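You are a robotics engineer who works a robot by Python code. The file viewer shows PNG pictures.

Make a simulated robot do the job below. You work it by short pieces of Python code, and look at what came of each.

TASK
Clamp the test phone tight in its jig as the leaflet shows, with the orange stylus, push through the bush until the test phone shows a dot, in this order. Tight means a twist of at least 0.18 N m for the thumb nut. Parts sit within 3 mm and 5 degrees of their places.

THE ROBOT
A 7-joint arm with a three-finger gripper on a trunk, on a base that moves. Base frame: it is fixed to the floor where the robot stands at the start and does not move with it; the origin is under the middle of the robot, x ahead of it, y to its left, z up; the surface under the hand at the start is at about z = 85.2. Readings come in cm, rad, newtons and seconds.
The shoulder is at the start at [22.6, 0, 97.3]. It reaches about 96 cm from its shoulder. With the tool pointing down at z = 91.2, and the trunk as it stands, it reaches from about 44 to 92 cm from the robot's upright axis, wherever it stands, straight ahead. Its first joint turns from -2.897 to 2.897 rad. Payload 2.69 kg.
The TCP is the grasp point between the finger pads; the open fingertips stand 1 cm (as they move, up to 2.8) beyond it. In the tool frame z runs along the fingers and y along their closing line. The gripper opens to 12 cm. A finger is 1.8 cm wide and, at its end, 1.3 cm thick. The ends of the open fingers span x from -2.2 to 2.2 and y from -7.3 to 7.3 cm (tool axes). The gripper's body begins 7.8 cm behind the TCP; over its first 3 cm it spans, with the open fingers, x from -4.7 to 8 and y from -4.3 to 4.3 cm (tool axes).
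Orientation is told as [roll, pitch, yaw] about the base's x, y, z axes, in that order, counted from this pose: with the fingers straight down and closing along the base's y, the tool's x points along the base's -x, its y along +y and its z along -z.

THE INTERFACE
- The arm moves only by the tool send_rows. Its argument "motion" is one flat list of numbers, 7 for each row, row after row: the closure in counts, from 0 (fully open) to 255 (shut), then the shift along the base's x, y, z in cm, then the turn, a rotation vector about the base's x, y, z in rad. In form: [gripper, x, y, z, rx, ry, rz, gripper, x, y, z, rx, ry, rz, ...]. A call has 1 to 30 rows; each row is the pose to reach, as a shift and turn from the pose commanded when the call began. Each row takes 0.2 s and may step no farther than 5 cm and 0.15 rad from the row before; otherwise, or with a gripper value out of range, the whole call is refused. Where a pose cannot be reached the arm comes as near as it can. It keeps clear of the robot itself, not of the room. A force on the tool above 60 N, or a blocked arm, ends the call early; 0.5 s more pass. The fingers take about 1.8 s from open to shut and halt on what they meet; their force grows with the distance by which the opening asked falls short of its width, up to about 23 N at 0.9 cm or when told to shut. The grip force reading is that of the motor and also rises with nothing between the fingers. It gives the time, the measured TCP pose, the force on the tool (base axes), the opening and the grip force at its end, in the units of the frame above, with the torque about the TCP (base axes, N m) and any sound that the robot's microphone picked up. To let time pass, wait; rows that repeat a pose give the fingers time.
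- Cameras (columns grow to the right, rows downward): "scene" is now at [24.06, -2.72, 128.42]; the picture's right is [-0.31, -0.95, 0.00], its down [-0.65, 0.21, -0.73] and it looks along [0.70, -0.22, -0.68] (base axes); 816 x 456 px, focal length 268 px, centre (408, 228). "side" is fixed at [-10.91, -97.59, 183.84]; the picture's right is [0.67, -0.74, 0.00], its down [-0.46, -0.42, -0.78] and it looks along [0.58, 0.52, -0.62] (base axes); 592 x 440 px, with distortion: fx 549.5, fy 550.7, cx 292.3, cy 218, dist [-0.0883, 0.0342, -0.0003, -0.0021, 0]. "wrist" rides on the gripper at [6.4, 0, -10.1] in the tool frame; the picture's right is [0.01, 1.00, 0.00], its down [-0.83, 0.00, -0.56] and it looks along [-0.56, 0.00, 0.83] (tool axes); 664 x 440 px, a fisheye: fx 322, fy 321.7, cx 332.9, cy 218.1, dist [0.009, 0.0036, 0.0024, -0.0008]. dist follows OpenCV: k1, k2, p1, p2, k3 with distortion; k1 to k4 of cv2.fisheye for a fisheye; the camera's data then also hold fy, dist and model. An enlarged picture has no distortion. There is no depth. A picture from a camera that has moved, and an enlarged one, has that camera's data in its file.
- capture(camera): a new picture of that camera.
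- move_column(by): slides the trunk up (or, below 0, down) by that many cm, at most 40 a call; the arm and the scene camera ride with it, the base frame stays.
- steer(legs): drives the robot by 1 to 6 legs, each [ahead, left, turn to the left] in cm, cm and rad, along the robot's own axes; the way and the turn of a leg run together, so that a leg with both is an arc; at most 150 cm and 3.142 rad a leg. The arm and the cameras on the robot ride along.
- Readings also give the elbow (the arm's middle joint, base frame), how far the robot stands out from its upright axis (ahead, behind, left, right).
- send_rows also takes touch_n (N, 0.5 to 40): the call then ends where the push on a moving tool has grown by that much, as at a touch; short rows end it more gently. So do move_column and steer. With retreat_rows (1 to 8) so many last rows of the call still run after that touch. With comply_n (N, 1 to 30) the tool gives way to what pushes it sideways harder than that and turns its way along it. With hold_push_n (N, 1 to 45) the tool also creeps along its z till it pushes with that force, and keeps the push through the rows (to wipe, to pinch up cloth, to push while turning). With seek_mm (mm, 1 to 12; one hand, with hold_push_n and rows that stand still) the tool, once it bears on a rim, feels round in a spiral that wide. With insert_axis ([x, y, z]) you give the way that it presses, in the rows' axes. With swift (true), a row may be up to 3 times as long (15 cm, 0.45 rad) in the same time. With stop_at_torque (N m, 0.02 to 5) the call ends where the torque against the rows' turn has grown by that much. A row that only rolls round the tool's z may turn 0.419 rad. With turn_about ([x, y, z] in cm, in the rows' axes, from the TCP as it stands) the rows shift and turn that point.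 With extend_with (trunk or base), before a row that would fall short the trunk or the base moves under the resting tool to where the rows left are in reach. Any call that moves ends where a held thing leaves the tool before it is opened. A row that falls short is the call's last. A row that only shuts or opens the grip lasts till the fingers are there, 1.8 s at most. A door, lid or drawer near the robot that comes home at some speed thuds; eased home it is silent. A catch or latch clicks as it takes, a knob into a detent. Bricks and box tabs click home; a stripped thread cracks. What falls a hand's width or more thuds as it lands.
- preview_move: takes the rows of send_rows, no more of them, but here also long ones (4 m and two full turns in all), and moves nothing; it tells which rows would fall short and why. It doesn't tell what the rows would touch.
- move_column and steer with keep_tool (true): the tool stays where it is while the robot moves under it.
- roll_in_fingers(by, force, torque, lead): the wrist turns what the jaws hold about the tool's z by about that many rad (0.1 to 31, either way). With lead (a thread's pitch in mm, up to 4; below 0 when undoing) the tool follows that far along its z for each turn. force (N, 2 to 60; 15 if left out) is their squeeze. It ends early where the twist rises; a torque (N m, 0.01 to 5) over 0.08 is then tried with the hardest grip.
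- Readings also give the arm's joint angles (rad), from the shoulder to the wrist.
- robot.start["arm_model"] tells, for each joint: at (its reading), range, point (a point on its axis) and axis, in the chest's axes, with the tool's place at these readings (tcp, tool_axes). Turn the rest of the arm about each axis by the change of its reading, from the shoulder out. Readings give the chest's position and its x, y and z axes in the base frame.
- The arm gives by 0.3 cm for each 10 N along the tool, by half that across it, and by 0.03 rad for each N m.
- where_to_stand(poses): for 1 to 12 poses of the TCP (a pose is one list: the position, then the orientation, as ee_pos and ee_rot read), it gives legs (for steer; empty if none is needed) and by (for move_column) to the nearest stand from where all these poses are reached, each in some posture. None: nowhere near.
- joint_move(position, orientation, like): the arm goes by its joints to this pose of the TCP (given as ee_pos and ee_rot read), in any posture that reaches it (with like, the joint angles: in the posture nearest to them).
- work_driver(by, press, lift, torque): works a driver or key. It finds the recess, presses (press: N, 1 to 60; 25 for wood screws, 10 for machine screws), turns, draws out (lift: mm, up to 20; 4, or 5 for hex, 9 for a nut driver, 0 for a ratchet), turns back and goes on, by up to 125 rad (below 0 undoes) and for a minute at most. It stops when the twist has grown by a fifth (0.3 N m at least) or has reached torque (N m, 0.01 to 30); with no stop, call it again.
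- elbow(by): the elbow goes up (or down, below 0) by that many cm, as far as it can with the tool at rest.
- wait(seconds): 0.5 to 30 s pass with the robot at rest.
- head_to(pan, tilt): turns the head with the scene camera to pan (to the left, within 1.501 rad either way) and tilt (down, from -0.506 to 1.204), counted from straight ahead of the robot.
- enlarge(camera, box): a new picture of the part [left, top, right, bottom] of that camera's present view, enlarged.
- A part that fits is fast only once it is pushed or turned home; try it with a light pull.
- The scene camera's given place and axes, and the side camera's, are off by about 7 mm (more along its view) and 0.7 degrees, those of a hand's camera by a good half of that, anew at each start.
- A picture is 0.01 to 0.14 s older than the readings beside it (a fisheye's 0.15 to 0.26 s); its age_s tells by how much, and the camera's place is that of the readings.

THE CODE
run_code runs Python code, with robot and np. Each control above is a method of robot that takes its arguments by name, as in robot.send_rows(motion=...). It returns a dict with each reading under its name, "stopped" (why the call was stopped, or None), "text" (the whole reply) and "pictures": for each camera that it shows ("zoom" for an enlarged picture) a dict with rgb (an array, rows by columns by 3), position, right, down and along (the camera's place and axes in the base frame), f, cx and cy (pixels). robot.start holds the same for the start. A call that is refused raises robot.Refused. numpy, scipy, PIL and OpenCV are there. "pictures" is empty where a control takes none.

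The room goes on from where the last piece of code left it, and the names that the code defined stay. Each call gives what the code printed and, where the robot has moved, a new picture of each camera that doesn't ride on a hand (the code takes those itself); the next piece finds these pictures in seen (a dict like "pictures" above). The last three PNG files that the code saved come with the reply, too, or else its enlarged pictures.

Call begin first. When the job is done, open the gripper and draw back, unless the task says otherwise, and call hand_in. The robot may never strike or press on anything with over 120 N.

Request:
begin()

```text
The code runs in /workdir/runs/start0.
t: 0.0
ee_pos: [49.45, -6.63, 112.15]
ee_rot: [0.001, 0.0, 0.0]
contact_force: [-0.1, 0.1, 0.3]
torque: [-0.01, 0.02, 0.0]
width: 11.99
grip_force: 0.1
joint angles: [-1.002, 2.108, 0.742, 1.913, 0.696, 2.011, 1.782]
elbow: [40.46, 23.63, 117.71]
trunk travel left (down, up): [-55.0, 6.3]
robot x, y, heading: [0.18, 0.12, 0.001]
stands out: [54.1, 30.6, 30.6, 30.6]
chest position: [12.64, -0.01, 97.24]
chest axes: [[1.0, 0.0, 0.0], [0.0, 1.0, 0.0], [0.0, 0.0, 1.0]]
head pan, tilt: [-0.311, 0.75]
at 0 s; pictures: scene, side
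```

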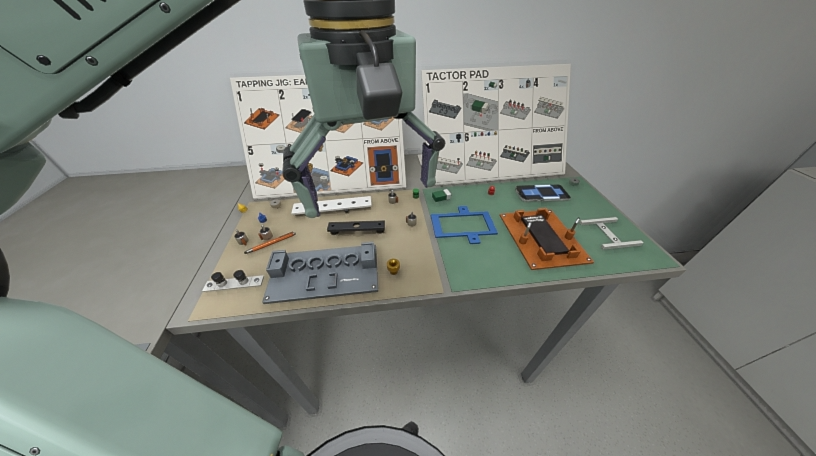

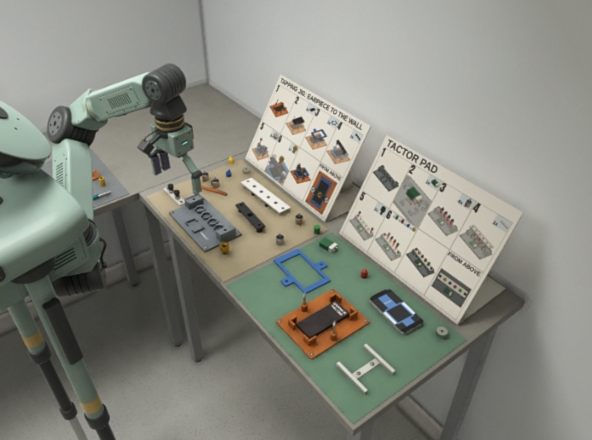

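```python
print(robot.start.keys())
print(robot.start['arm_model'])
from PIL import Image
def save(p,name):
    Image.fromarray(p['rgb']).save(name)
r=robot.enlarge(camera='side',box=[235,65,385,225]); save(r['pictures']['zoom'],'a.png')
print(r['text'])
r=robot.enlarge(camera='side',box=[260,220,470,400]); save(r['pictures']['zoom'],'b.png')
r=robot.capture(camera='wrist'); save(r['pictures']['wrist'],'c.png')
print({k:v for k,v in r['pictures']['wrist'].items() if k!='rgb'})
```

```text
dict_keys(['stopped', 'text', 't', 'ee_pos', 'ee_rot', 'contact_force', 'torque', 'width', 'grip_force', 'joint angles', 'elbow', 'trunk travel left (down, up)', 'robot x, y, heading', 'stands out', 'chest position', 'chest axes', 'head pan, tilt', 'pictures', 'arm_model'])
{'at': [-1.00182, 2.10766, 0.74211, 1.91323, 0.69604, 2.00992, 1.78128], 'range': [[-2.86234, 2.86234], [-1.15192, 2.16421], [-2.56563, 2.56563], [0.03491, 2.56563], [-2.86234, 2.86234], [-2.00713, 2.00713], [-3.00197, 3.00197]], 'point': [[10.0, 0.0, 10.0], [10.0, 0.0, 0.0], [15.0, 7.82, 5.52], [27.96, 23.66, 20.65], [32.11, 15.06, 27.99], [36.76, -6.61, 38.39], [36.75, -6.61, 31.39]], 'axis': [[0.0, 0.0, -1.0], [0.8425, -0.5387, 0.0], [0.4629, 0.724, 0.5114], [0.8072, -0.1059, -0.5808], [0.1896, -0.8852, 0.4249], [0.9779, 0.2093, -0.0004], [-0.0004, 0.0003, -1.0]], 'slides': [False, False, False, False, False, False, False], 'tcp': [36.75, -6.6, 14.85], 'tool_axes': [[-1.0, -0.0004, 0.0004], [-0.0004, 1.0, 0.0003], [-0.0004, 0.0003, -1.0]]}
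2.75 times; it has an f, cx and cy of its own
{'position': array([ 42.75,  -6.65, 122.27]), 'right': array([-4.6e-03,  1.0e+00,  8.0e-04]), 'down': array([0.831 , 0.0034, 0.5563]), 'along': array([ 0.5562,  0.0031, -0.831 ]), 'f': 322.0, 'cx': 332.9, 'cy': 218.1, 'fy': 321.7, 'dist': array([ 0.009 ,  0.0036,  0.0024, -0.0008]), 'model': 'fisheye', 'age_s': 0.224}
at 0 s; pictures: a.png, b.png, c.png
```

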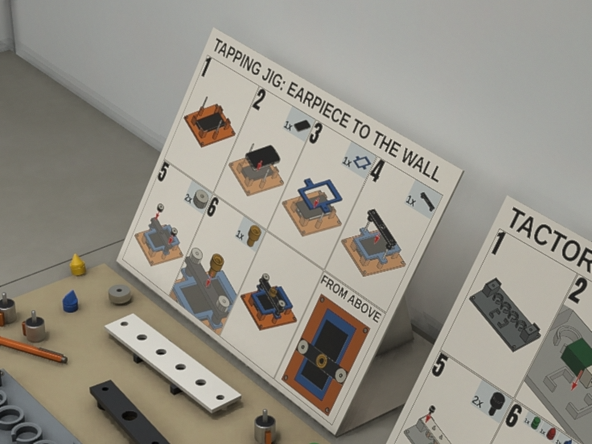

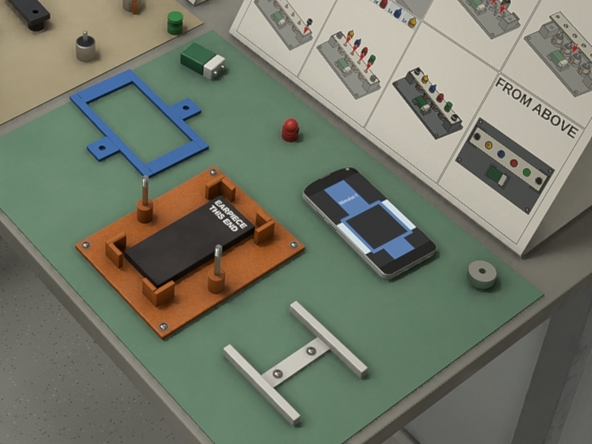

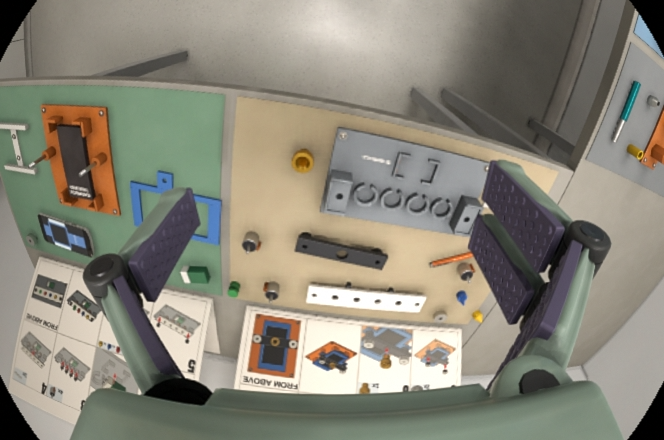

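```python
r=robot.enlarge(camera='side',box=[262,85,342,145]); save(r['pictures']['zoom'],'a.png')
r=robot.enlarge(camera='side',box=[242,120,322,185]); save(r['pictures']['zoom'],'b.png')
r=robot.enlarge(camera='side',box=[280,115,375,215]); save(r['pictures']['zoom'],'c.png')
```

```text
at 0 s; pictures: a.png, b.png, c.png
```

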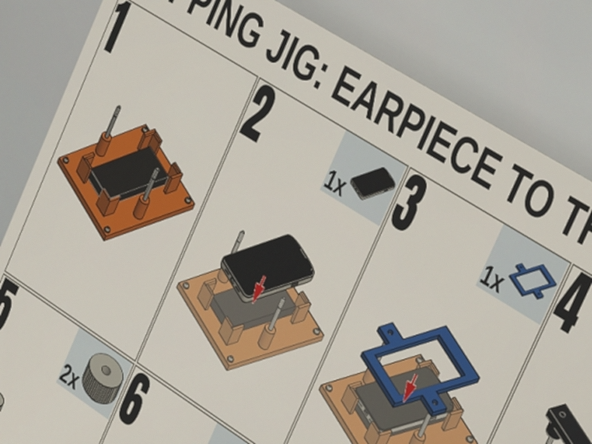

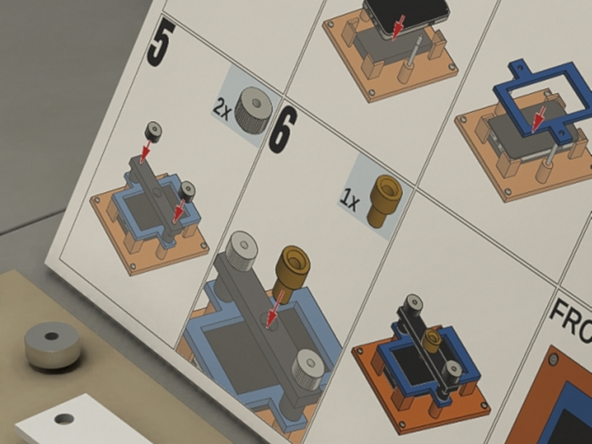

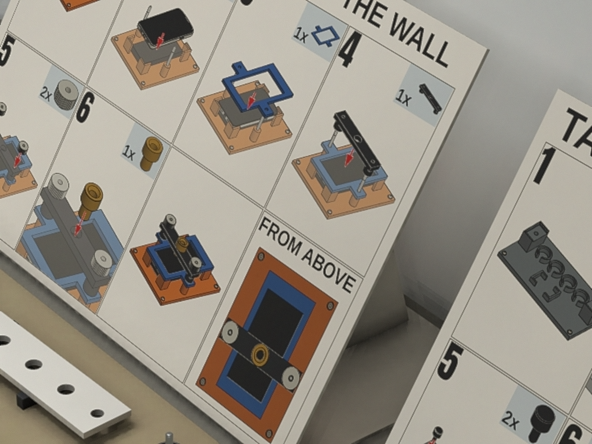

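```python
r=robot.enlarge(camera='scene',box=[480,170,660,280]); save(r['pictures']['zoom'],'a.png')
r=robot.enlarge(camera='scene',box=[320,175,510,285]); save(r['pictures']['zoom'],'b.png')
r=robot.enlarge(camera='scene',box=[190,180,380,310]); save(r['pictures']['zoom'],'c.png')
print({k:v for k,v in r['pictures']['zoom'].items() if k!='rgb'}, r['pictures']['zoom']['rgb'].shape)
```

```text
{'position': array([ 24.06,  -2.72, 128.42]), 'right': array([-0.3065, -0.9519,  0.    ]), 'down': array([-0.6498,  0.2092, -0.7308]), 'along': array([ 0.6956, -0.224 , -0.6826]), 'f': 941.1, 'cx': 839.4, 'cy': 168.4, 'age_s': 0.046} (456, 816, 3)
at 0 s; pictures: a.png, b.png, c.png
```

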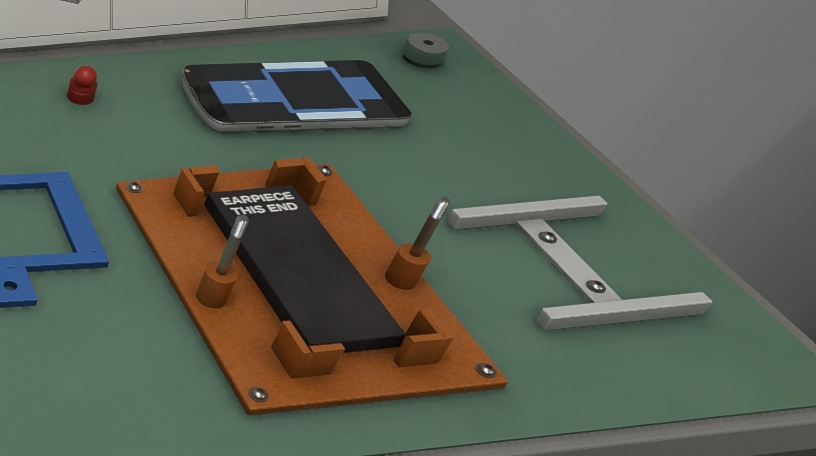

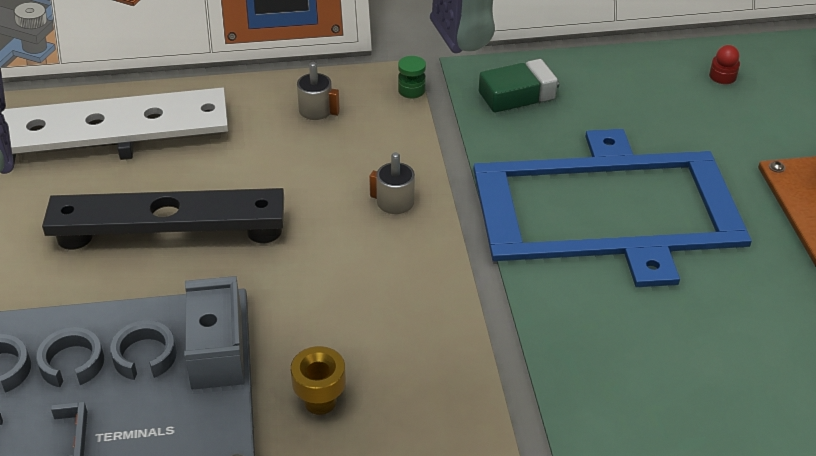

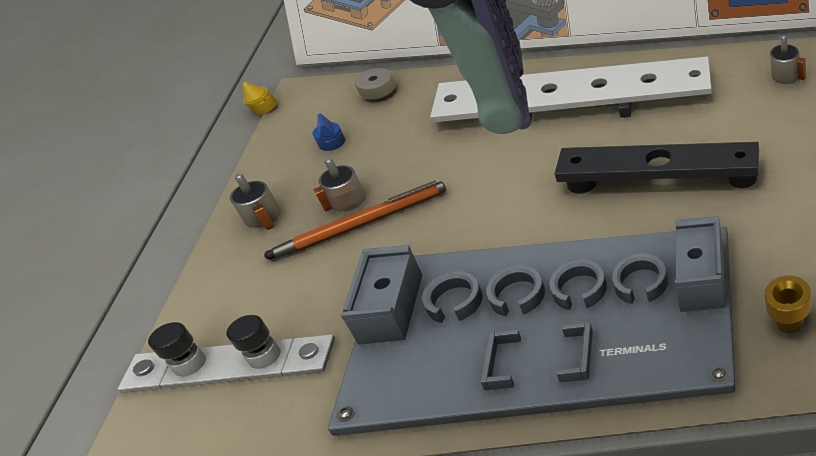

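```python
import cv2, time
from scipy.spatial.transform import Rotation as Rot
def ray(p,u,v):
    m=p.get('model',None)
    f=p['f']; fy=p.get('fy',f)
    if m=='fisheye':
        K=np.array([[f,0,p['cx']],[0,fy,p['cy']],[0,0,1.]])
        xd=(u-p['cx'])/f; yd=(v-p['cy'])/fy
        td=np.hypot(xd,yd); th=td; k=p['dist']
        for _ in range(20):
            th=td/(1+k[0]*th**2+k[1]*th**4+k[2]*th**6+k[3]*th**8)
        s=np.sin(th)/td if td>1e-9 else 1
        c=np.array([xd*s,yd*s,np.cos(th)])
    elif 'dist' in p and p['dist'] is not None:
        K=np.array([[f,0,p['cx']],[0,fy,p['cy']],[0,0,1.]])
        x=cv2.undistortPoints(np.array([[[u,v]]],float),K,np.array(p['dist']))[0,0]
        c=np.array([x[0],x[1],1.])
    else:
        c=np.array([(u-p['cx'])/f,(v-p['cy'])/fy,1.])
    d=c[0]*np.array(p['right'])+c[1]*np.array(p['down'])+c[2]*np.array(p['along'])
    return np.array(p['position'],float),d/np.linalg.norm(d)
def onz(p,u,v,z):
    o,d=ray(p,u,v); return o+d*(z-o[2])/d[2]
def tri(obs):
    A=np.zeros((3,3));b=np.zeros(3)
    for p,u,v in obs:
        o,d=ray(p,u,v); M=np.eye(3)-np.outer(d,d); A+=M; b+=M@o
    X=np.linalg.solve(A,b)
    res=[]
    for p,u,v in obs:
        o,d=ray(p,u,v); res.append(np.linalg.norm(np.cross(X-o,d)))
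    return X,np.round(res,3)
np.set_printoptions(precision=3,suppress=True,linewidth=150)
S=robot.start['pictures']['scene']; SD=robot.start['pictures']['side']
for n,(u,v),z in [('jigFL',(531,269),85.6),('jigFR',(592,262),85.6),('jigBL',(503,213),85.6),('jigBR',(551,208),85.6),('phone',(543,192),86),('nutR',(575,180),86),('nutL',(276,203),86),('frame',(464,224),85.6),('bridge',(356,226),86.5),('bush',(394,264),87.5),('sty_tip',(245,253),85.6),('sty_end',(295,234),85.6),('H',(611,233),86),('tableFL',(167,329),85.2),('tableFR',(685,268),85.2),('leafL_bl',(254,197),85.2),('leafL_br',(406,188),85.2),('leafR_bl',(423,187),85.2),('leafR_br',(565,174),85.2)]:
    print(n,onz(S,u,v,z))
r=robot.enlarge(camera='side',box=[60,150,150,220]); save(r['pictures']['zoom'],'a.png')
r=robot.enlarge(camera='wrist',box=[564,0,664,200]); save(r['pictures']['zoom'],'b.png')
print({k:v for k,v in r['pictures']['zoom'].items() if k!='rgb'}, r['pictures']['zoom']['rgb'].shape)
```

```text
jigFL [ 48.632 -36.599  85.6  ]
jigFR [ 46.324 -49.688  85.6  ]
jigBL [ 65.656 -40.936  85.6  ]
jigBR [ 63.646 -53.64   85.6  ]
phone [ 69.675 -55.771  86.   ]
nutR [ 71.801 -68.359  86.   ]
nutL [86.667 12.8   86.   ]
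frame [ 64.943 -29.864  85.6  ]
bridge [71.099 -5.262 86.5  ]
bush [ 56.79  -10.387  87.5  ]
sty_tip [70.905 18.602 85.6  ]
sty_end [73.693  8.405 85.6  ]
H [ 51.575 -60.013  86.   ]
tableFL [56.837 29.312 85.2  ]
tableFR [ 39.473 -66.908  85.2  ]
leafL_bl [92.457 18.827 85.2  ]
leafL_br [ 83.939 -21.412  85.2  ]
leafR_bl [ 82.938 -26.126  85.2  ]
leafR_br [ 76.28  -69.152  85.2  ]
{'position': array([ 42.75,  -6.65, 122.27]), 'right': array([-0.005,  1.   ,  0.001]), 'down': array([0.831, 0.003, 0.556]), 'along': array([ 0.556,  0.003, -0.831]), 'f': 319.8, 'cx': -21.9, 'cy': 685.6, 'age_s': 0.224} (664, 664, 3)
at 0 s; pictures: a.png, b.png
```

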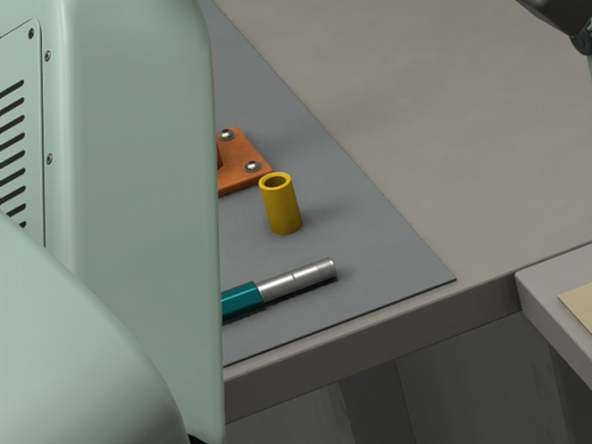

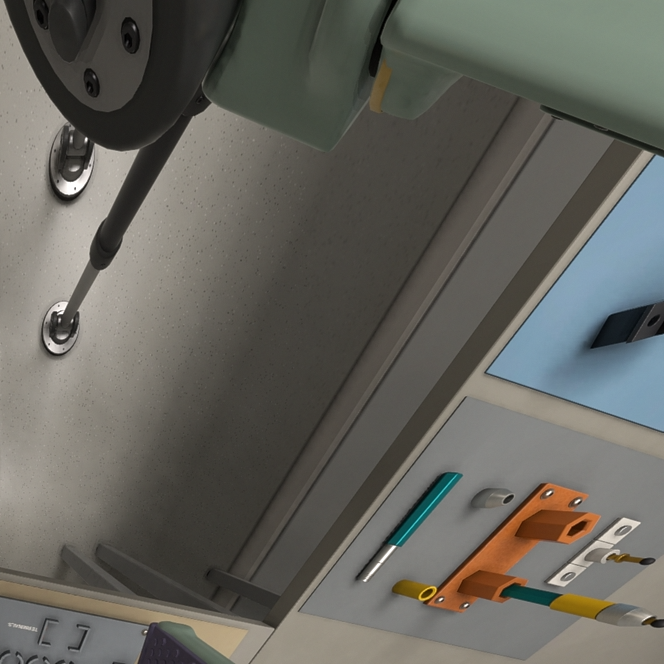

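```python
r=robot.move_column(by=4); print(r['text'])
r=robot.steer(legs=[[0,-16.7,0],[8.0,0,0],[0,0,-0.178]]); print(r['text'])
r=robot.head_to(pan=0,tilt=0.75); print(r['text'])
```

```text
t: 1.1
ee_pos: [49.37, -6.58, 116.1]
ee_rot: [0.001, 0.0, 0.002]
contact_force: [0.4, 0.2, -0.3]
torque: [0.01, -0.01, 0.0]
width: 11.99
grip_force: 0.0
joint angles: [-1.002, 2.107, 0.742, 1.915, 0.696, 2.011, 1.778]
elbow: [40.85, 23.84, 121.86]
trunk travel left (down, up): [-59.0, 2.3]
robot x, y, heading: [0.18, 0.12, 0.001]
stands out: [54.1, 30.6, 30.6, 30.6]
chest position: [12.64, -0.01, 101.23]
chest axes: [[1.0, 0.0, -0.0002], [0.0, 1.0, 0.0], [0.0002, 0.0, 1.0]]
head pan, tilt: [-0.311, 0.752]
t: 4.5
ee_pos: [55.43, -31.9, 116.17]
ee_rot: [0.002, 0.0, -0.179]
contact_force: [-0.1, -0.3, 1.6]
torque: [-0.01, 0.01, -0.01]
width: 11.99
grip_force: 0.1
joint angles: [-1.0, 2.108, 0.742, 1.913, 0.696, 2.011, 1.78]
elbow: [52.09, -0.59, 122.05]
trunk travel left (down, up): [-59.0, 2.3]
robot x, y, heading: [8.22, -16.69, -0.178]
stands out: [54.0, 30.6, 30.6, 30.6]
chest position: [20.45, -18.96, 101.21]
chest axes: [[0.9842, -0.1772, 0.0002], [0.1772, 0.9842, -0.0002], [-0.0002, 0.0002, 1.0]]
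head pan, tilt: [-0.311, 0.75]
t: 5.7
ee_pos: [55.45, -31.94, 116.16]
ee_rot: [0.001, 0.0, -0.179]
contact_force: [0.1, -0.9, 0.1]
torque: [-0.01, 0.0, 0.02]
width: 11.99
grip_force: 0.1
joint angles: [-1.002, 2.107, 0.742, 1.913, 0.696, 2.011, 1.78]
elbow: [52.09, -0.59, 122.05]
trunk travel left (down, up): [-59.0, 2.3]
robot x, y, heading: [8.23, -16.7, -0.178]
stands out: [54.0, 30.6, 30.6, 30.6]
chest position: [20.47, -18.98, 101.21]
chest axes: [[0.9841, -0.1774, 0.0], [0.1774, 0.9841, 0.0], [0.0, 0.0, 1.0]]
head pan, tilt: [0.002, 0.75]
at 6 s; pictures: scene, side
```

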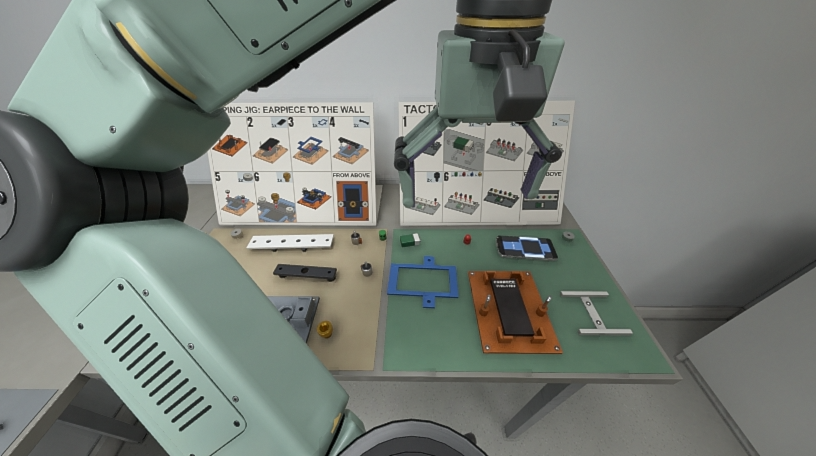

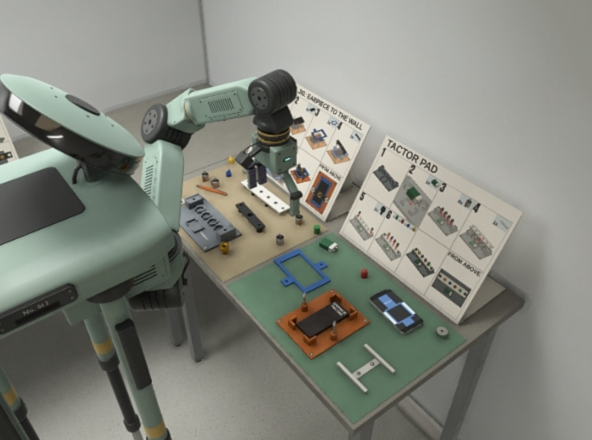

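```python
r=robot.enlarge(camera='scene',box=[205,112,380,175]); save(r['pictures']['zoom'],'a.png')
r=robot.enlarge(camera='scene',box=[215,165,380,228]); save(r['pictures']['zoom'],'b.png')
r=robot.enlarge(camera='scene',box=[460,225,650,360]); save(r['pictures']['zoom'],'c.png')
```

```text
at 6 s; pictures: a.png, b.png, c.png
```

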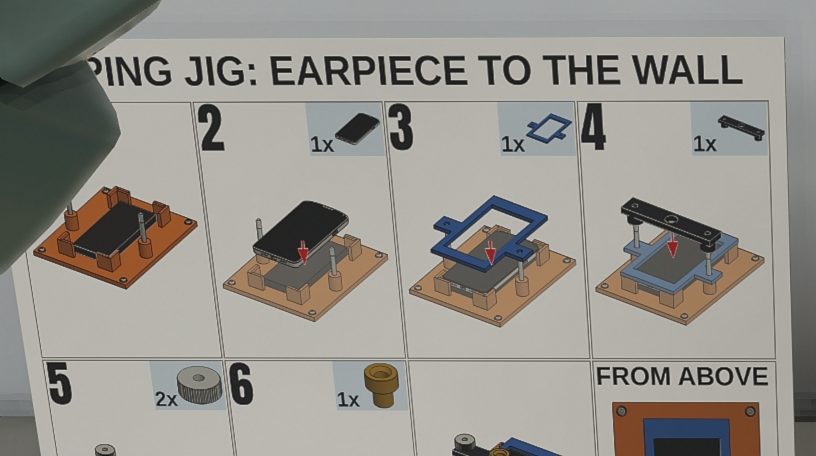

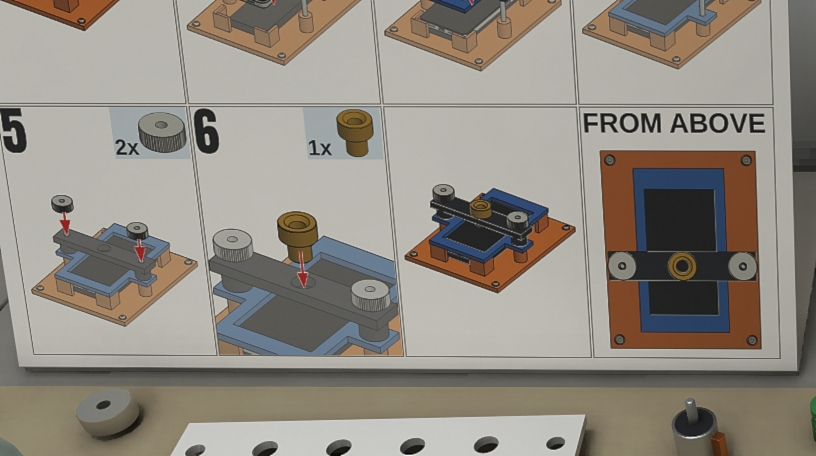

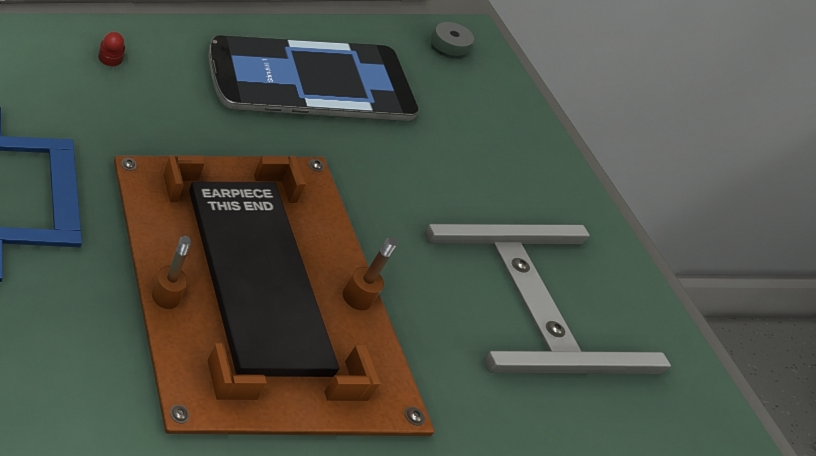

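```python
R0=np.diag([-1.,1,-1])
def Rof(e): return Rot.from_euler('xyz',e).as_matrix()@R0
def eof(R): return Rot.from_matrix(R@R0.T).as_euler('xyz')
YAW=-0.178
nv=np.array([np.cos(YAW),np.sin(YAW),0]); tv=np.array([-np.sin(YAW),np.cos(YAW),0]); zv=np.array([0,0,1.])
def W(n,t,z): return n*nv+t*tv+z*zv
def T(p): p=np.array(p); return np.array([p@nv,p@tv,p[2]])
ST={'r':r,'g':0}
def upd(r):
    if 'ee_pos' in r: ST['r']=r
    return r
def brief(r):
    return f"t={r['t']} pos={np.array(r['ee_pos'])} T={T(r['ee_pos'])} rot={np.array(r['ee_rot'])} F={r['contact_force']} tq={r['torque']} w={r['width']} gf={r['grip_force']} stop={r['stopped']}"
def cur():
    r=ST['r']; return np.array(r['ee_pos'],float),Rof(r['ee_rot'])
def rows_to(pos,R,g,step=3.0,rstep=0.12,hold=0):
    p0,Rc=cur()
    d=np.array(pos,float)-p0; rv=Rot.from_matrix(R@Rc.T).as_rotvec()
    n=int(max(1,np.ceil(np.linalg.norm(d)/step),np.ceil(np.linalg.norm(rv)/rstep)))
    return d,rv,n
def goto(pos=None,R=None,g=None,step=3.0,rstep=0.12,verbose=True,**kw):
    p0,Rc=cur()
    if pos is None: pos=p0
    if R is None: R=Rc
    if g is None: g=ST['g']
    ST['g']=g
    while True:
        d,rv,n=rows_to(pos,R,g,step,rstep)
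        m=min(n,30); mot=[]
        for i in range(1,m+1):
            mot+= [g]+list(d*i/n)+list(rv*i/n)
        r=upd(robot.send_rows(motion=[float(x) for x in mot],**kw))
        if r['stopped'] or m==n: break
    if verbose: print(brief(r))
    if r['stopped'] : print(r['text'])
    return r
def rel(d=(0,0,0),rv=(0,0,0),n=1,g=None,hold=0,verbose=True,**kw):
    if g is None: g=ST['g']
    ST['g']=g; mot=[]
    for i in list(range(1,n+1))+[n]*hold:
        mot+=[g]+list(np.array(d,float)*i/n)+list(np.array(rv,float)*i/n)
    r=upd(robot.send_rows(motion=[float(x) for x in mot],**kw))
    if verbose: print(brief(r))
    return r
def Rd(yaw_rel=0,pitch=0,roll=0): return Rof([roll,pitch,YAW+yaw_rel])
def prev(pos,R):
    p0,Rc=cur()
    d=np.array(pos,float)-p0; rv=Rot.from_matrix(R@Rc.T).as_rotvec()
    return robot.preview_move(motion=[float(x) for x in [ST['g']]+list(d)+list(rv)])
upd(robot.wait(seconds=0.5))
print(prev(W(63,-34.4,102),Rd())['text'])
r=goto(W(63,-34.4,102),Rd()); print(r['text'])
r=robot.capture(camera='wrist'); save(r['pictures']['wrist'],'c.png'); print(r.keys()); print(r['text'])
```

```text
every row is in reach
t=8.1 pos=[ 55.79 -45.11 102.06] T=[ 62.896 -34.519 102.06 ] rot=[ 0.004  0.002 -0.179] F=[-0.4, -0.8, -0.9] tq=[0.01, -0.01, -0.01] w=11.99 gf=0.0 stop=None
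t: 8.1
ee_pos: [55.79, -45.11, 102.06]
ee_rot: [0.004, 0.002, -0.179]
contact_force: [-0.4, -0.8, -0.9]
torque: [0.01, -0.01, -0.01]
width: 11.99
grip_force: 0.0
joint angles: [-0.62, 2.019, 1.112, 2.068, 0.953, 1.717, 1.541]
elbow: [60.48, -9.99, 118.5]
joints allow a turn about the tool's z of: [1.571, -4.538]
trunk travel left (down, up): [-59.0, 2.3]
robot x, y, heading: [8.23, -16.7, -0.178]
stands out: [59.0, 30.6, 30.6, 30.6]
chest position: [20.47, -18.93, 101.24]
chest axes: [[0.9841, -0.1774, 0.0002], [0.1774, 0.9841, -0.0001], [-0.0002, 0.0001, 1.0]]
head pan, tilt: [0.002, 0.75]
dict_keys(['stopped', 'text', 'taken', 'pictures'])
taken
at 8 s; pictures: scene, side, c.png
```

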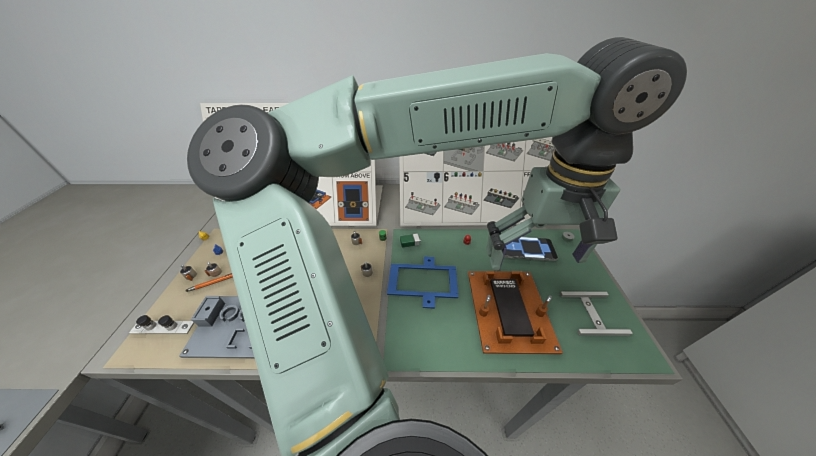

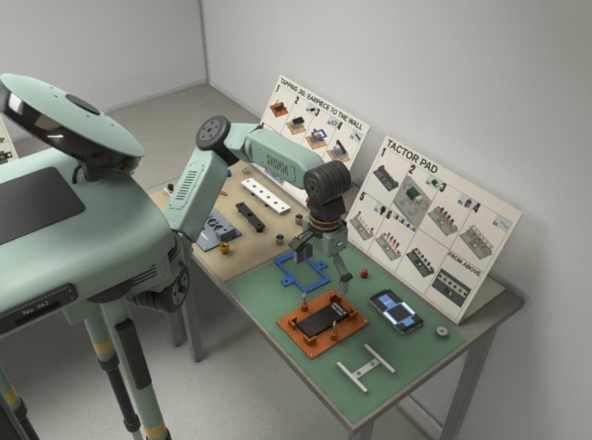

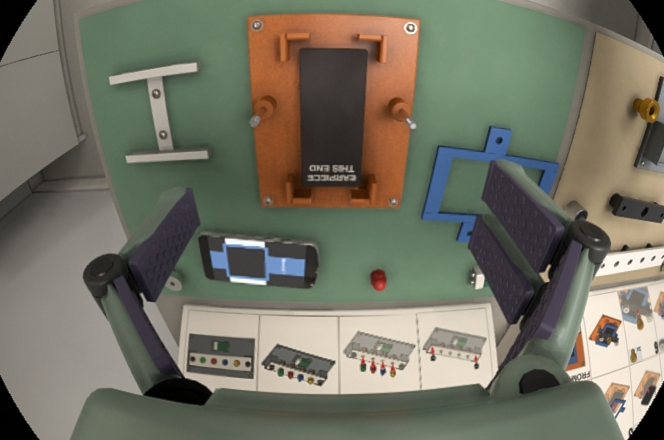

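```python
import pickle
VIEWS=[]
def view(tag,boxes=([166,20,498,240],),raw=True):
    robot.wait(seconds=0.5)
    r=upd(robot.wait(seconds=0.5))
    out=[]
    if raw:
        p=robot.capture(camera='wrist')['pictures']['wrist']; p=dict(p); p['tag']=tag; p['ee']=(np.array(r['ee_pos']),np.array(r['ee_rot'])); p['w']=r['width']; VIEWS.append(p); out.append(p)
    for b in boxes:
        p=robot.enlarge(camera='wrist',box=list(b))['pictures']['zoom']; p=dict(p); p['tag']=tag; p['box']=b; p['ee']=(np.array(r['ee_pos']),np.array(r['ee_rot'])); p['w']=r['width']; VIEWS.append(p); out.append(p)
    return out
t0=time.time()
o=view('j0',boxes=([230,0,440,220],[190,210,340,310]))
print(time.time()-t0)
save(o[1],'a.png'); save(o[2],'b.png')
for p in o: print({k:v for k,v in p.items() if k!='rgb'}, p['rgb'].shape)
```

```text
8.229063034057617
{'position': array([ 49.42, -44.02, 112.32]), 'right': array([0.173, 0.985, 0.001]), 'down': array([ 0.819, -0.144,  0.555]), 'along': array([ 0.547, -0.096, -0.832]), 'f': 322.0, 'cx': 332.9, 'cy': 218.1, 'fy': 321.7, 'dist': array([ 0.009,  0.004,  0.002, -0.001]), 'model': 'fisheye', 'age_s': 0.228, 'tag': 'j0', 'ee': (array([ 55.82, -45.11, 102.06]), array([ 0.001,  0.   , -0.179])), 'w': 11.99} (440, 664, 3)
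{'position': array([ 49.42, -44.02, 112.32]), 'right': array([0.173, 0.985, 0.001]), 'down': array([ 0.819, -0.144,  0.555]), 'along': array([ 0.547, -0.096, -0.832]), 'f': 787.6, 'cx': 325.0, 'cy': 658.9, 'age_s': 0.228, 'tag': 'j0', 'box': [230, 0, 440, 220], 'ee': (array([ 55.82, -45.11, 102.06]), array([ 0.001,  0.   , -0.179])), 'w': 11.99} (664, 664, 3)
{'position': array([ 49.42, -44.02, 112.32]), 'right': array([0.173, 0.985, 0.001]), 'down': array([ 0.819, -0.144,  0.555]), 'along': array([ 0.547, -0.096, -0.832]), 'f': 1299.2, 'cx': 634.2, 'cy': 145.0, 'age_s': 0.228, 'tag': 'j0', 'box': [190, 210, 340, 310], 'ee': (array([ 55.82, -45.11, 102.06]), array([ 0.001,  0.   , -0.179])), 'w': 11.99} (664, 664, 3)
at 9 s; pictures: scene, side, a.png, b.png
```

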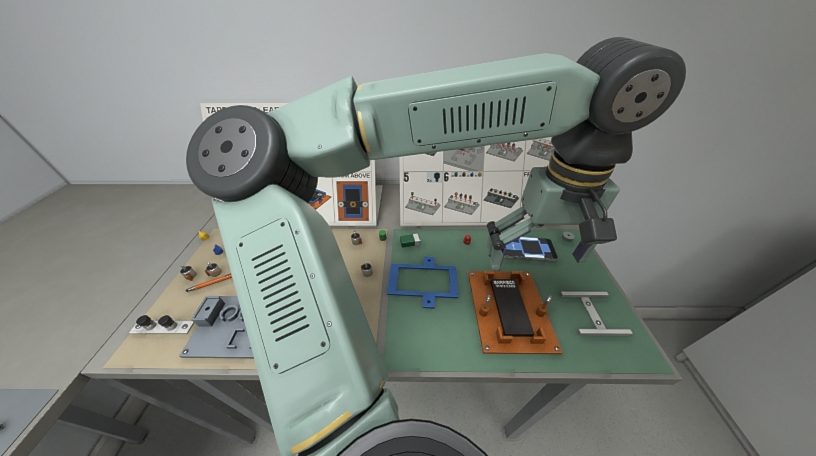

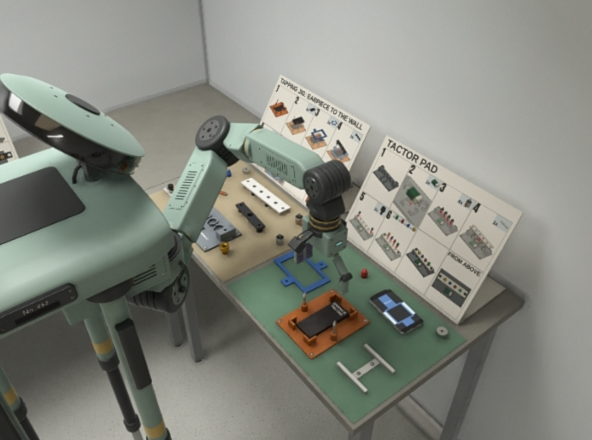

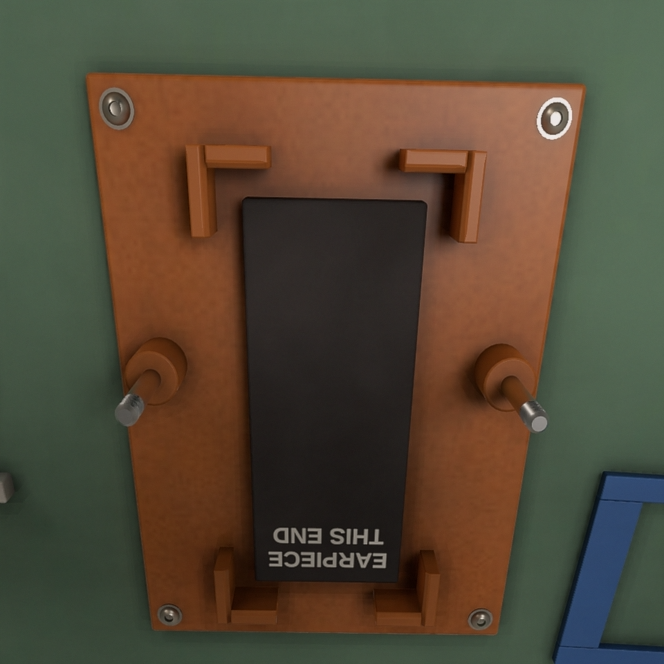

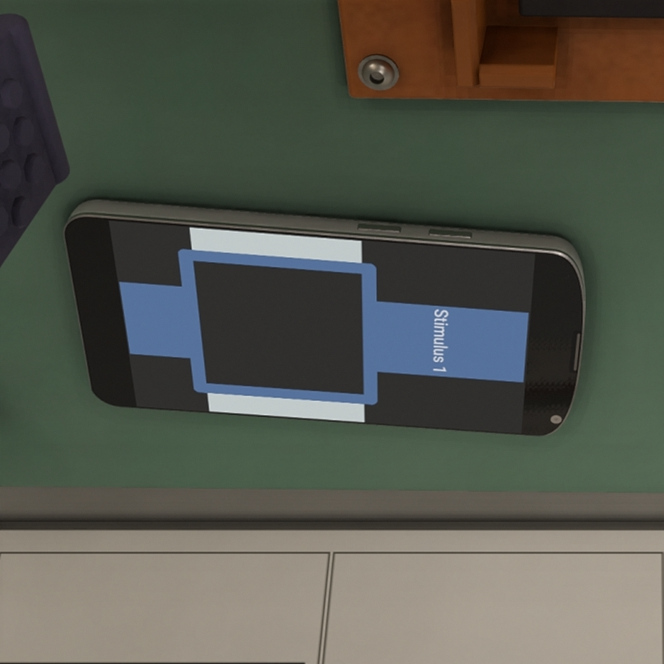

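```python
import datetime; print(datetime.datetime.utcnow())
def view(tag,boxes=([166,20,498,240],),raw=True):
    r=upd(robot.wait(seconds=0.8))
    out=[]
    if raw:
        p=robot.capture(camera='wrist')['pictures']['wrist']; p=dict(p); p['tag']=tag; p['ee']=(np.array(r['ee_pos']),np.array(r['ee_rot'])); p['w']=r['width']; VIEWS.append(p); out.append(p)
    for b in boxes:
        p=robot.enlarge(camera='wrist',box=[int(x) for x in b])['pictures']['zoom']; p=dict(p); p['tag']=tag; p['box']=b; p['ee']=(np.array(r['ee_pos']),np.array(r['ee_rot'])); p['w']=r['width']; VIEWS.append(p); out.append(p)
    return out
def proj(p,X):
    X=np.atleast_2d(X)-np.array(p['position'])
    c=np.stack([X@np.array(p['right']),X@np.array(p['down']),X@np.array(p['along'])],1)
    f=p['f']; fy=p.get('fy',f)
    if p.get('model')=='fisheye':
        rr=np.hypot(c[:,0],c[:,1])+1e-12; th=np.arctan2(rr,c[:,2]); k=p['dist']
        td=th*(1+k[0]*th**2+k[1]*th**4+k[2]*th**6+k[3]*th**8)
        return np.stack([p['cx']+f*td*c[:,0]/rr,p['cy']+fy*td*c[:,1]/rr],1)
    x=c[:,0]/c[:,2]; y=c[:,1]/c[:,2]
    if p.get('dist') is not None:
        k1,k2,p1,p2,k3=p['dist']; r2=x*x+y*y; s=1+k1*r2+k2*r2**2+k3*r2**3
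        x,y=x*s+2*p1*x*y+p2*(r2+2*x*x), y*s+p1*(r2+2*y*y)+2*p2*x*y
    return np.stack([p['cx']+f*x,p['cy']+fy*y],1)
def boxfor(p,pts,m=8):
    uv=proj(p,pts); lo=uv.min(0)-m; hi=uv.max(0)+m
    return [int(max(0,lo[0])),int(max(0,lo[1])),int(min(664,hi[0])),int(min(440,hi[1]))]
def viewat(tag,ptsets,m=8):
    o=view(tag,boxes=())
    p=o[0]
    for pts in ptsets:
        b=boxfor(p,np.array(pts),m)
        q=dict(robot.enlarge(camera='wrist',box=b)['pictures']['zoom']); q['tag']=tag; q['box']=b; q['ee']=p['ee']; q['w']=p['w']; VIEWS.append(q); o.append(q)
    return o
p=VIEWS[1]
for u,v in [(117,108),(554,118),(169,615),(480,619)]: print(T(onz(p,u,v,85.7)))
JIG=[W(n,t,85.7) for n in (53.5,72.5) for t in (-41.5,-27.5)]
goto(W(65,-34.4,100),Rd(np.pi/2)); o1=viewat('j90',[JIG])
goto(W(63,-34.4,100),Rd(np.pi*0.25)); o2=viewat('j45',[JIG])
save(o1[0],'a.png'); save(o1[1],'b.png'); save(o2[1],'c.png')
print(ST['r']['text'])
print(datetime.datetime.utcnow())
```

```text
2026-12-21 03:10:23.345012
[ 55.882 -40.324  85.7  ]
[ 56.063 -28.18   85.7  ]
[ 72.163 -40.615  85.7  ]
[ 72.302 -28.408  85.7  ]
t=12.3 pos=[ 57.87 -45.24  99.81] T=[ 64.966 -34.279  99.81 ] rot=[-0.002 -0.001  1.399] F=[0.3, -0.3, -0.5] tq=[0.01, 0.0, -0.01] w=11.99 gf=0.1 stop=None
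t=14.9 pos=[ 55.94 -44.91 100.22] T=[ 63.008 -34.296 100.22 ] rot=[ 0.001 -0.002  0.607] F=[0.4, 0.0, 0.6] tq=[0.0, -0.01, -0.02] w=11.99 gf=0.0 stop=None
t: 15.7
ee_pos: [55.92, -44.9, 100.21]
ee_rot: [0.001, -0.002, 0.607]
contact_force: [-0.4, -0.7, 0.1]
mean force: [-0.04, 0.06, -0.09]
torque: [-0.02, 0.0, -0.02]
width: 11.99
grip_force: 0.1
joint angles: [-0.557, 1.864, 1.082, 2.107, 1.054, 1.813, 0.67]
elbow: [62.75, -11.03, 113.32]
trunk travel left (down, up): [-59.0, 2.3]
robot x, y, heading: [8.23, -16.7, -0.178]
stands out: [60.7, 30.6, 30.6, 30.6]
chest position: [20.4, -18.94, 101.3]
chest axes: [[0.9841, -0.1774, 0.0], [0.1774, 0.9841, 0.0], [0.0, 0.0, 1.0]]
head pan, tilt: [0.002, 0.75]
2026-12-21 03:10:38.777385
at 16 s; pictures: scene, side, a.png, b.png, c.png
```

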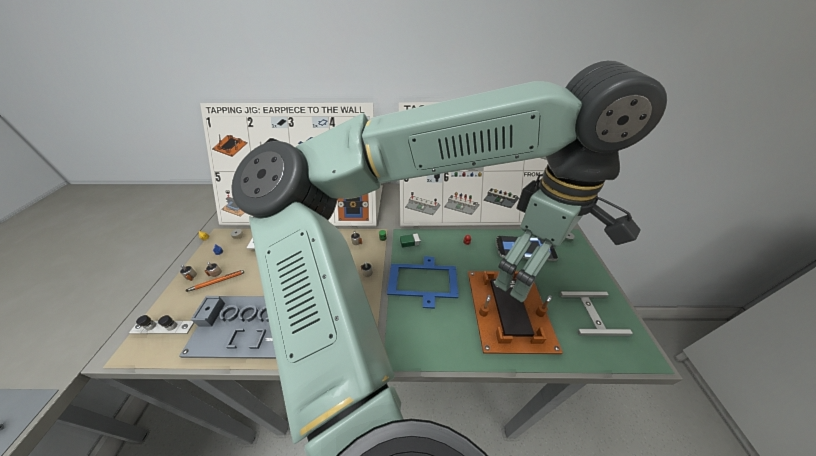

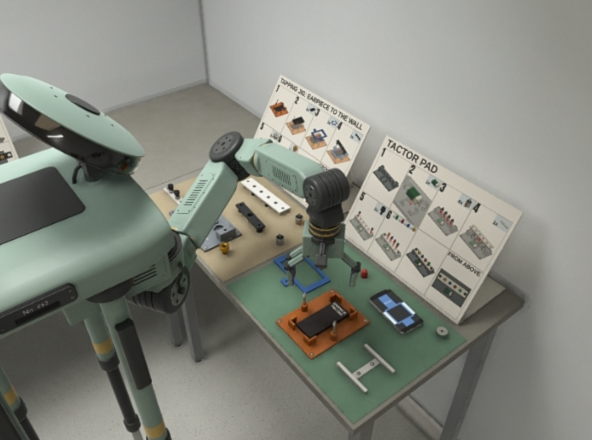

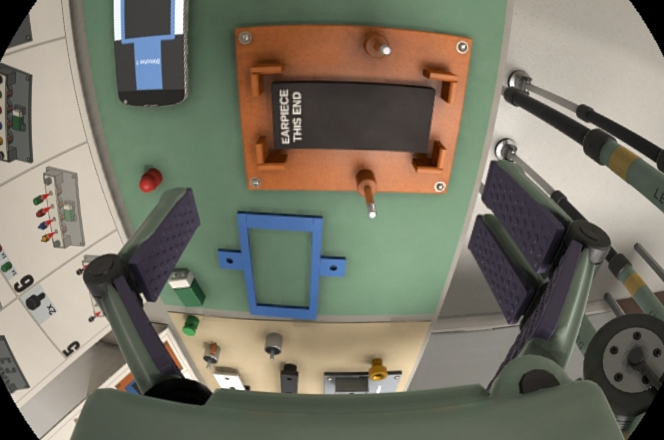

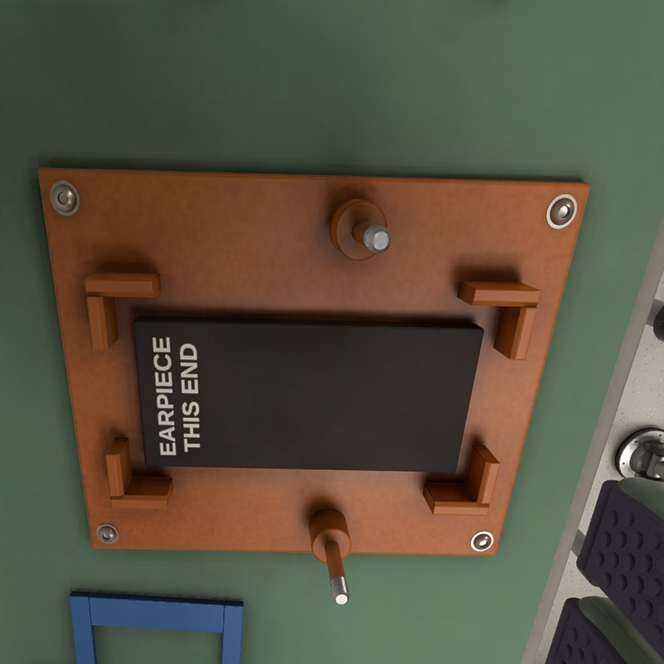

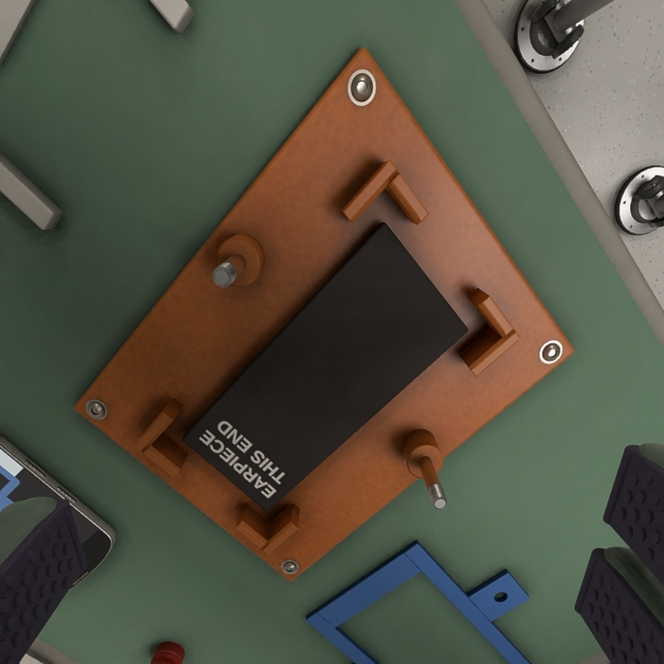

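```python
JIG=[W(n,t,85.7) for n in (54.5,73.5) for t in (-41.8,-27.0)]
r=upd(robot.elbow(by=6)); print(r['elbow'],r['joint angles'])
goto(W(63,-34.4,100),Rd(np.pi*0.75)); o1=viewat('j135',[JIG])
goto(W(63,-34.4,100),Rd(np.pi)); o2=viewat('j180',[JIG])
print(ST['r']['elbow'],ST['r']['joint angles'])
goto(W(63,-34.4,100),Rd(np.pi/2))
goto(W(64,-34.4,100),Rd(-np.pi*0.35)); o3=viewat('j-63',[JIG])
print(ST['r']['elbow'],ST['r']['joint angles'])
save(o1[1],'a.png'); save(o2[1],'b.png'); save(o3[1],'c.png')
```

```text
[58.99, -9.33, 119.59] [-0.661, 2.073, 1.173, 2.105, 0.941, 1.621, 0.794]
t=19.7 pos=[ 56.12 -45.    99.9 ] T=[ 63.201 -34.352  99.9  ] rot=[0.002 0.002 2.176] F=[-0.2, -0.1, -0.1] tq=[0.0, 0.0, 0.0] w=11.99 gf=0.0 stop=None
t=22.3 pos=[ 55.85 -45.01 100.1 ] T=[ 62.937 -34.41  100.1  ] rot=[0.    0.002 2.964] F=[0.3, 1.0, 0.1] tq=[0.01, -0.03, 0.0] w=11.99 gf=0.0 stop=None
[60.74, -9.73, 117.12] [-0.621, 1.986, 1.133, 2.112, 0.991, 1.693, -1.621]
t=26.2 pos=[ 55.83 -44.97  99.91] T=[ 62.91  -34.374  99.91 ] rot=[0.003 0.001 1.397] F=[1.0, 0.6, 0.1] tq=[0.01, -0.01, -0.02] w=11.99 gf=0.0 stop=None
t=31.1 pos=[ 57.05 -45.25 100.02] T=[ 64.161 -34.434 100.02 ] rot=[-0.004  0.    -1.283] F=[0.5, 0.4, -0.3] tq=[0.02, 0.02, -0.01] w=11.99 gf=0.1 stop=None
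[63.09, -11.09, 112.88] [-0.55, 1.854, 1.091, 2.079, 1.072, 1.824, 2.578]
at 32 s; pictures: scene, side, a.png, b.png, c.png
```

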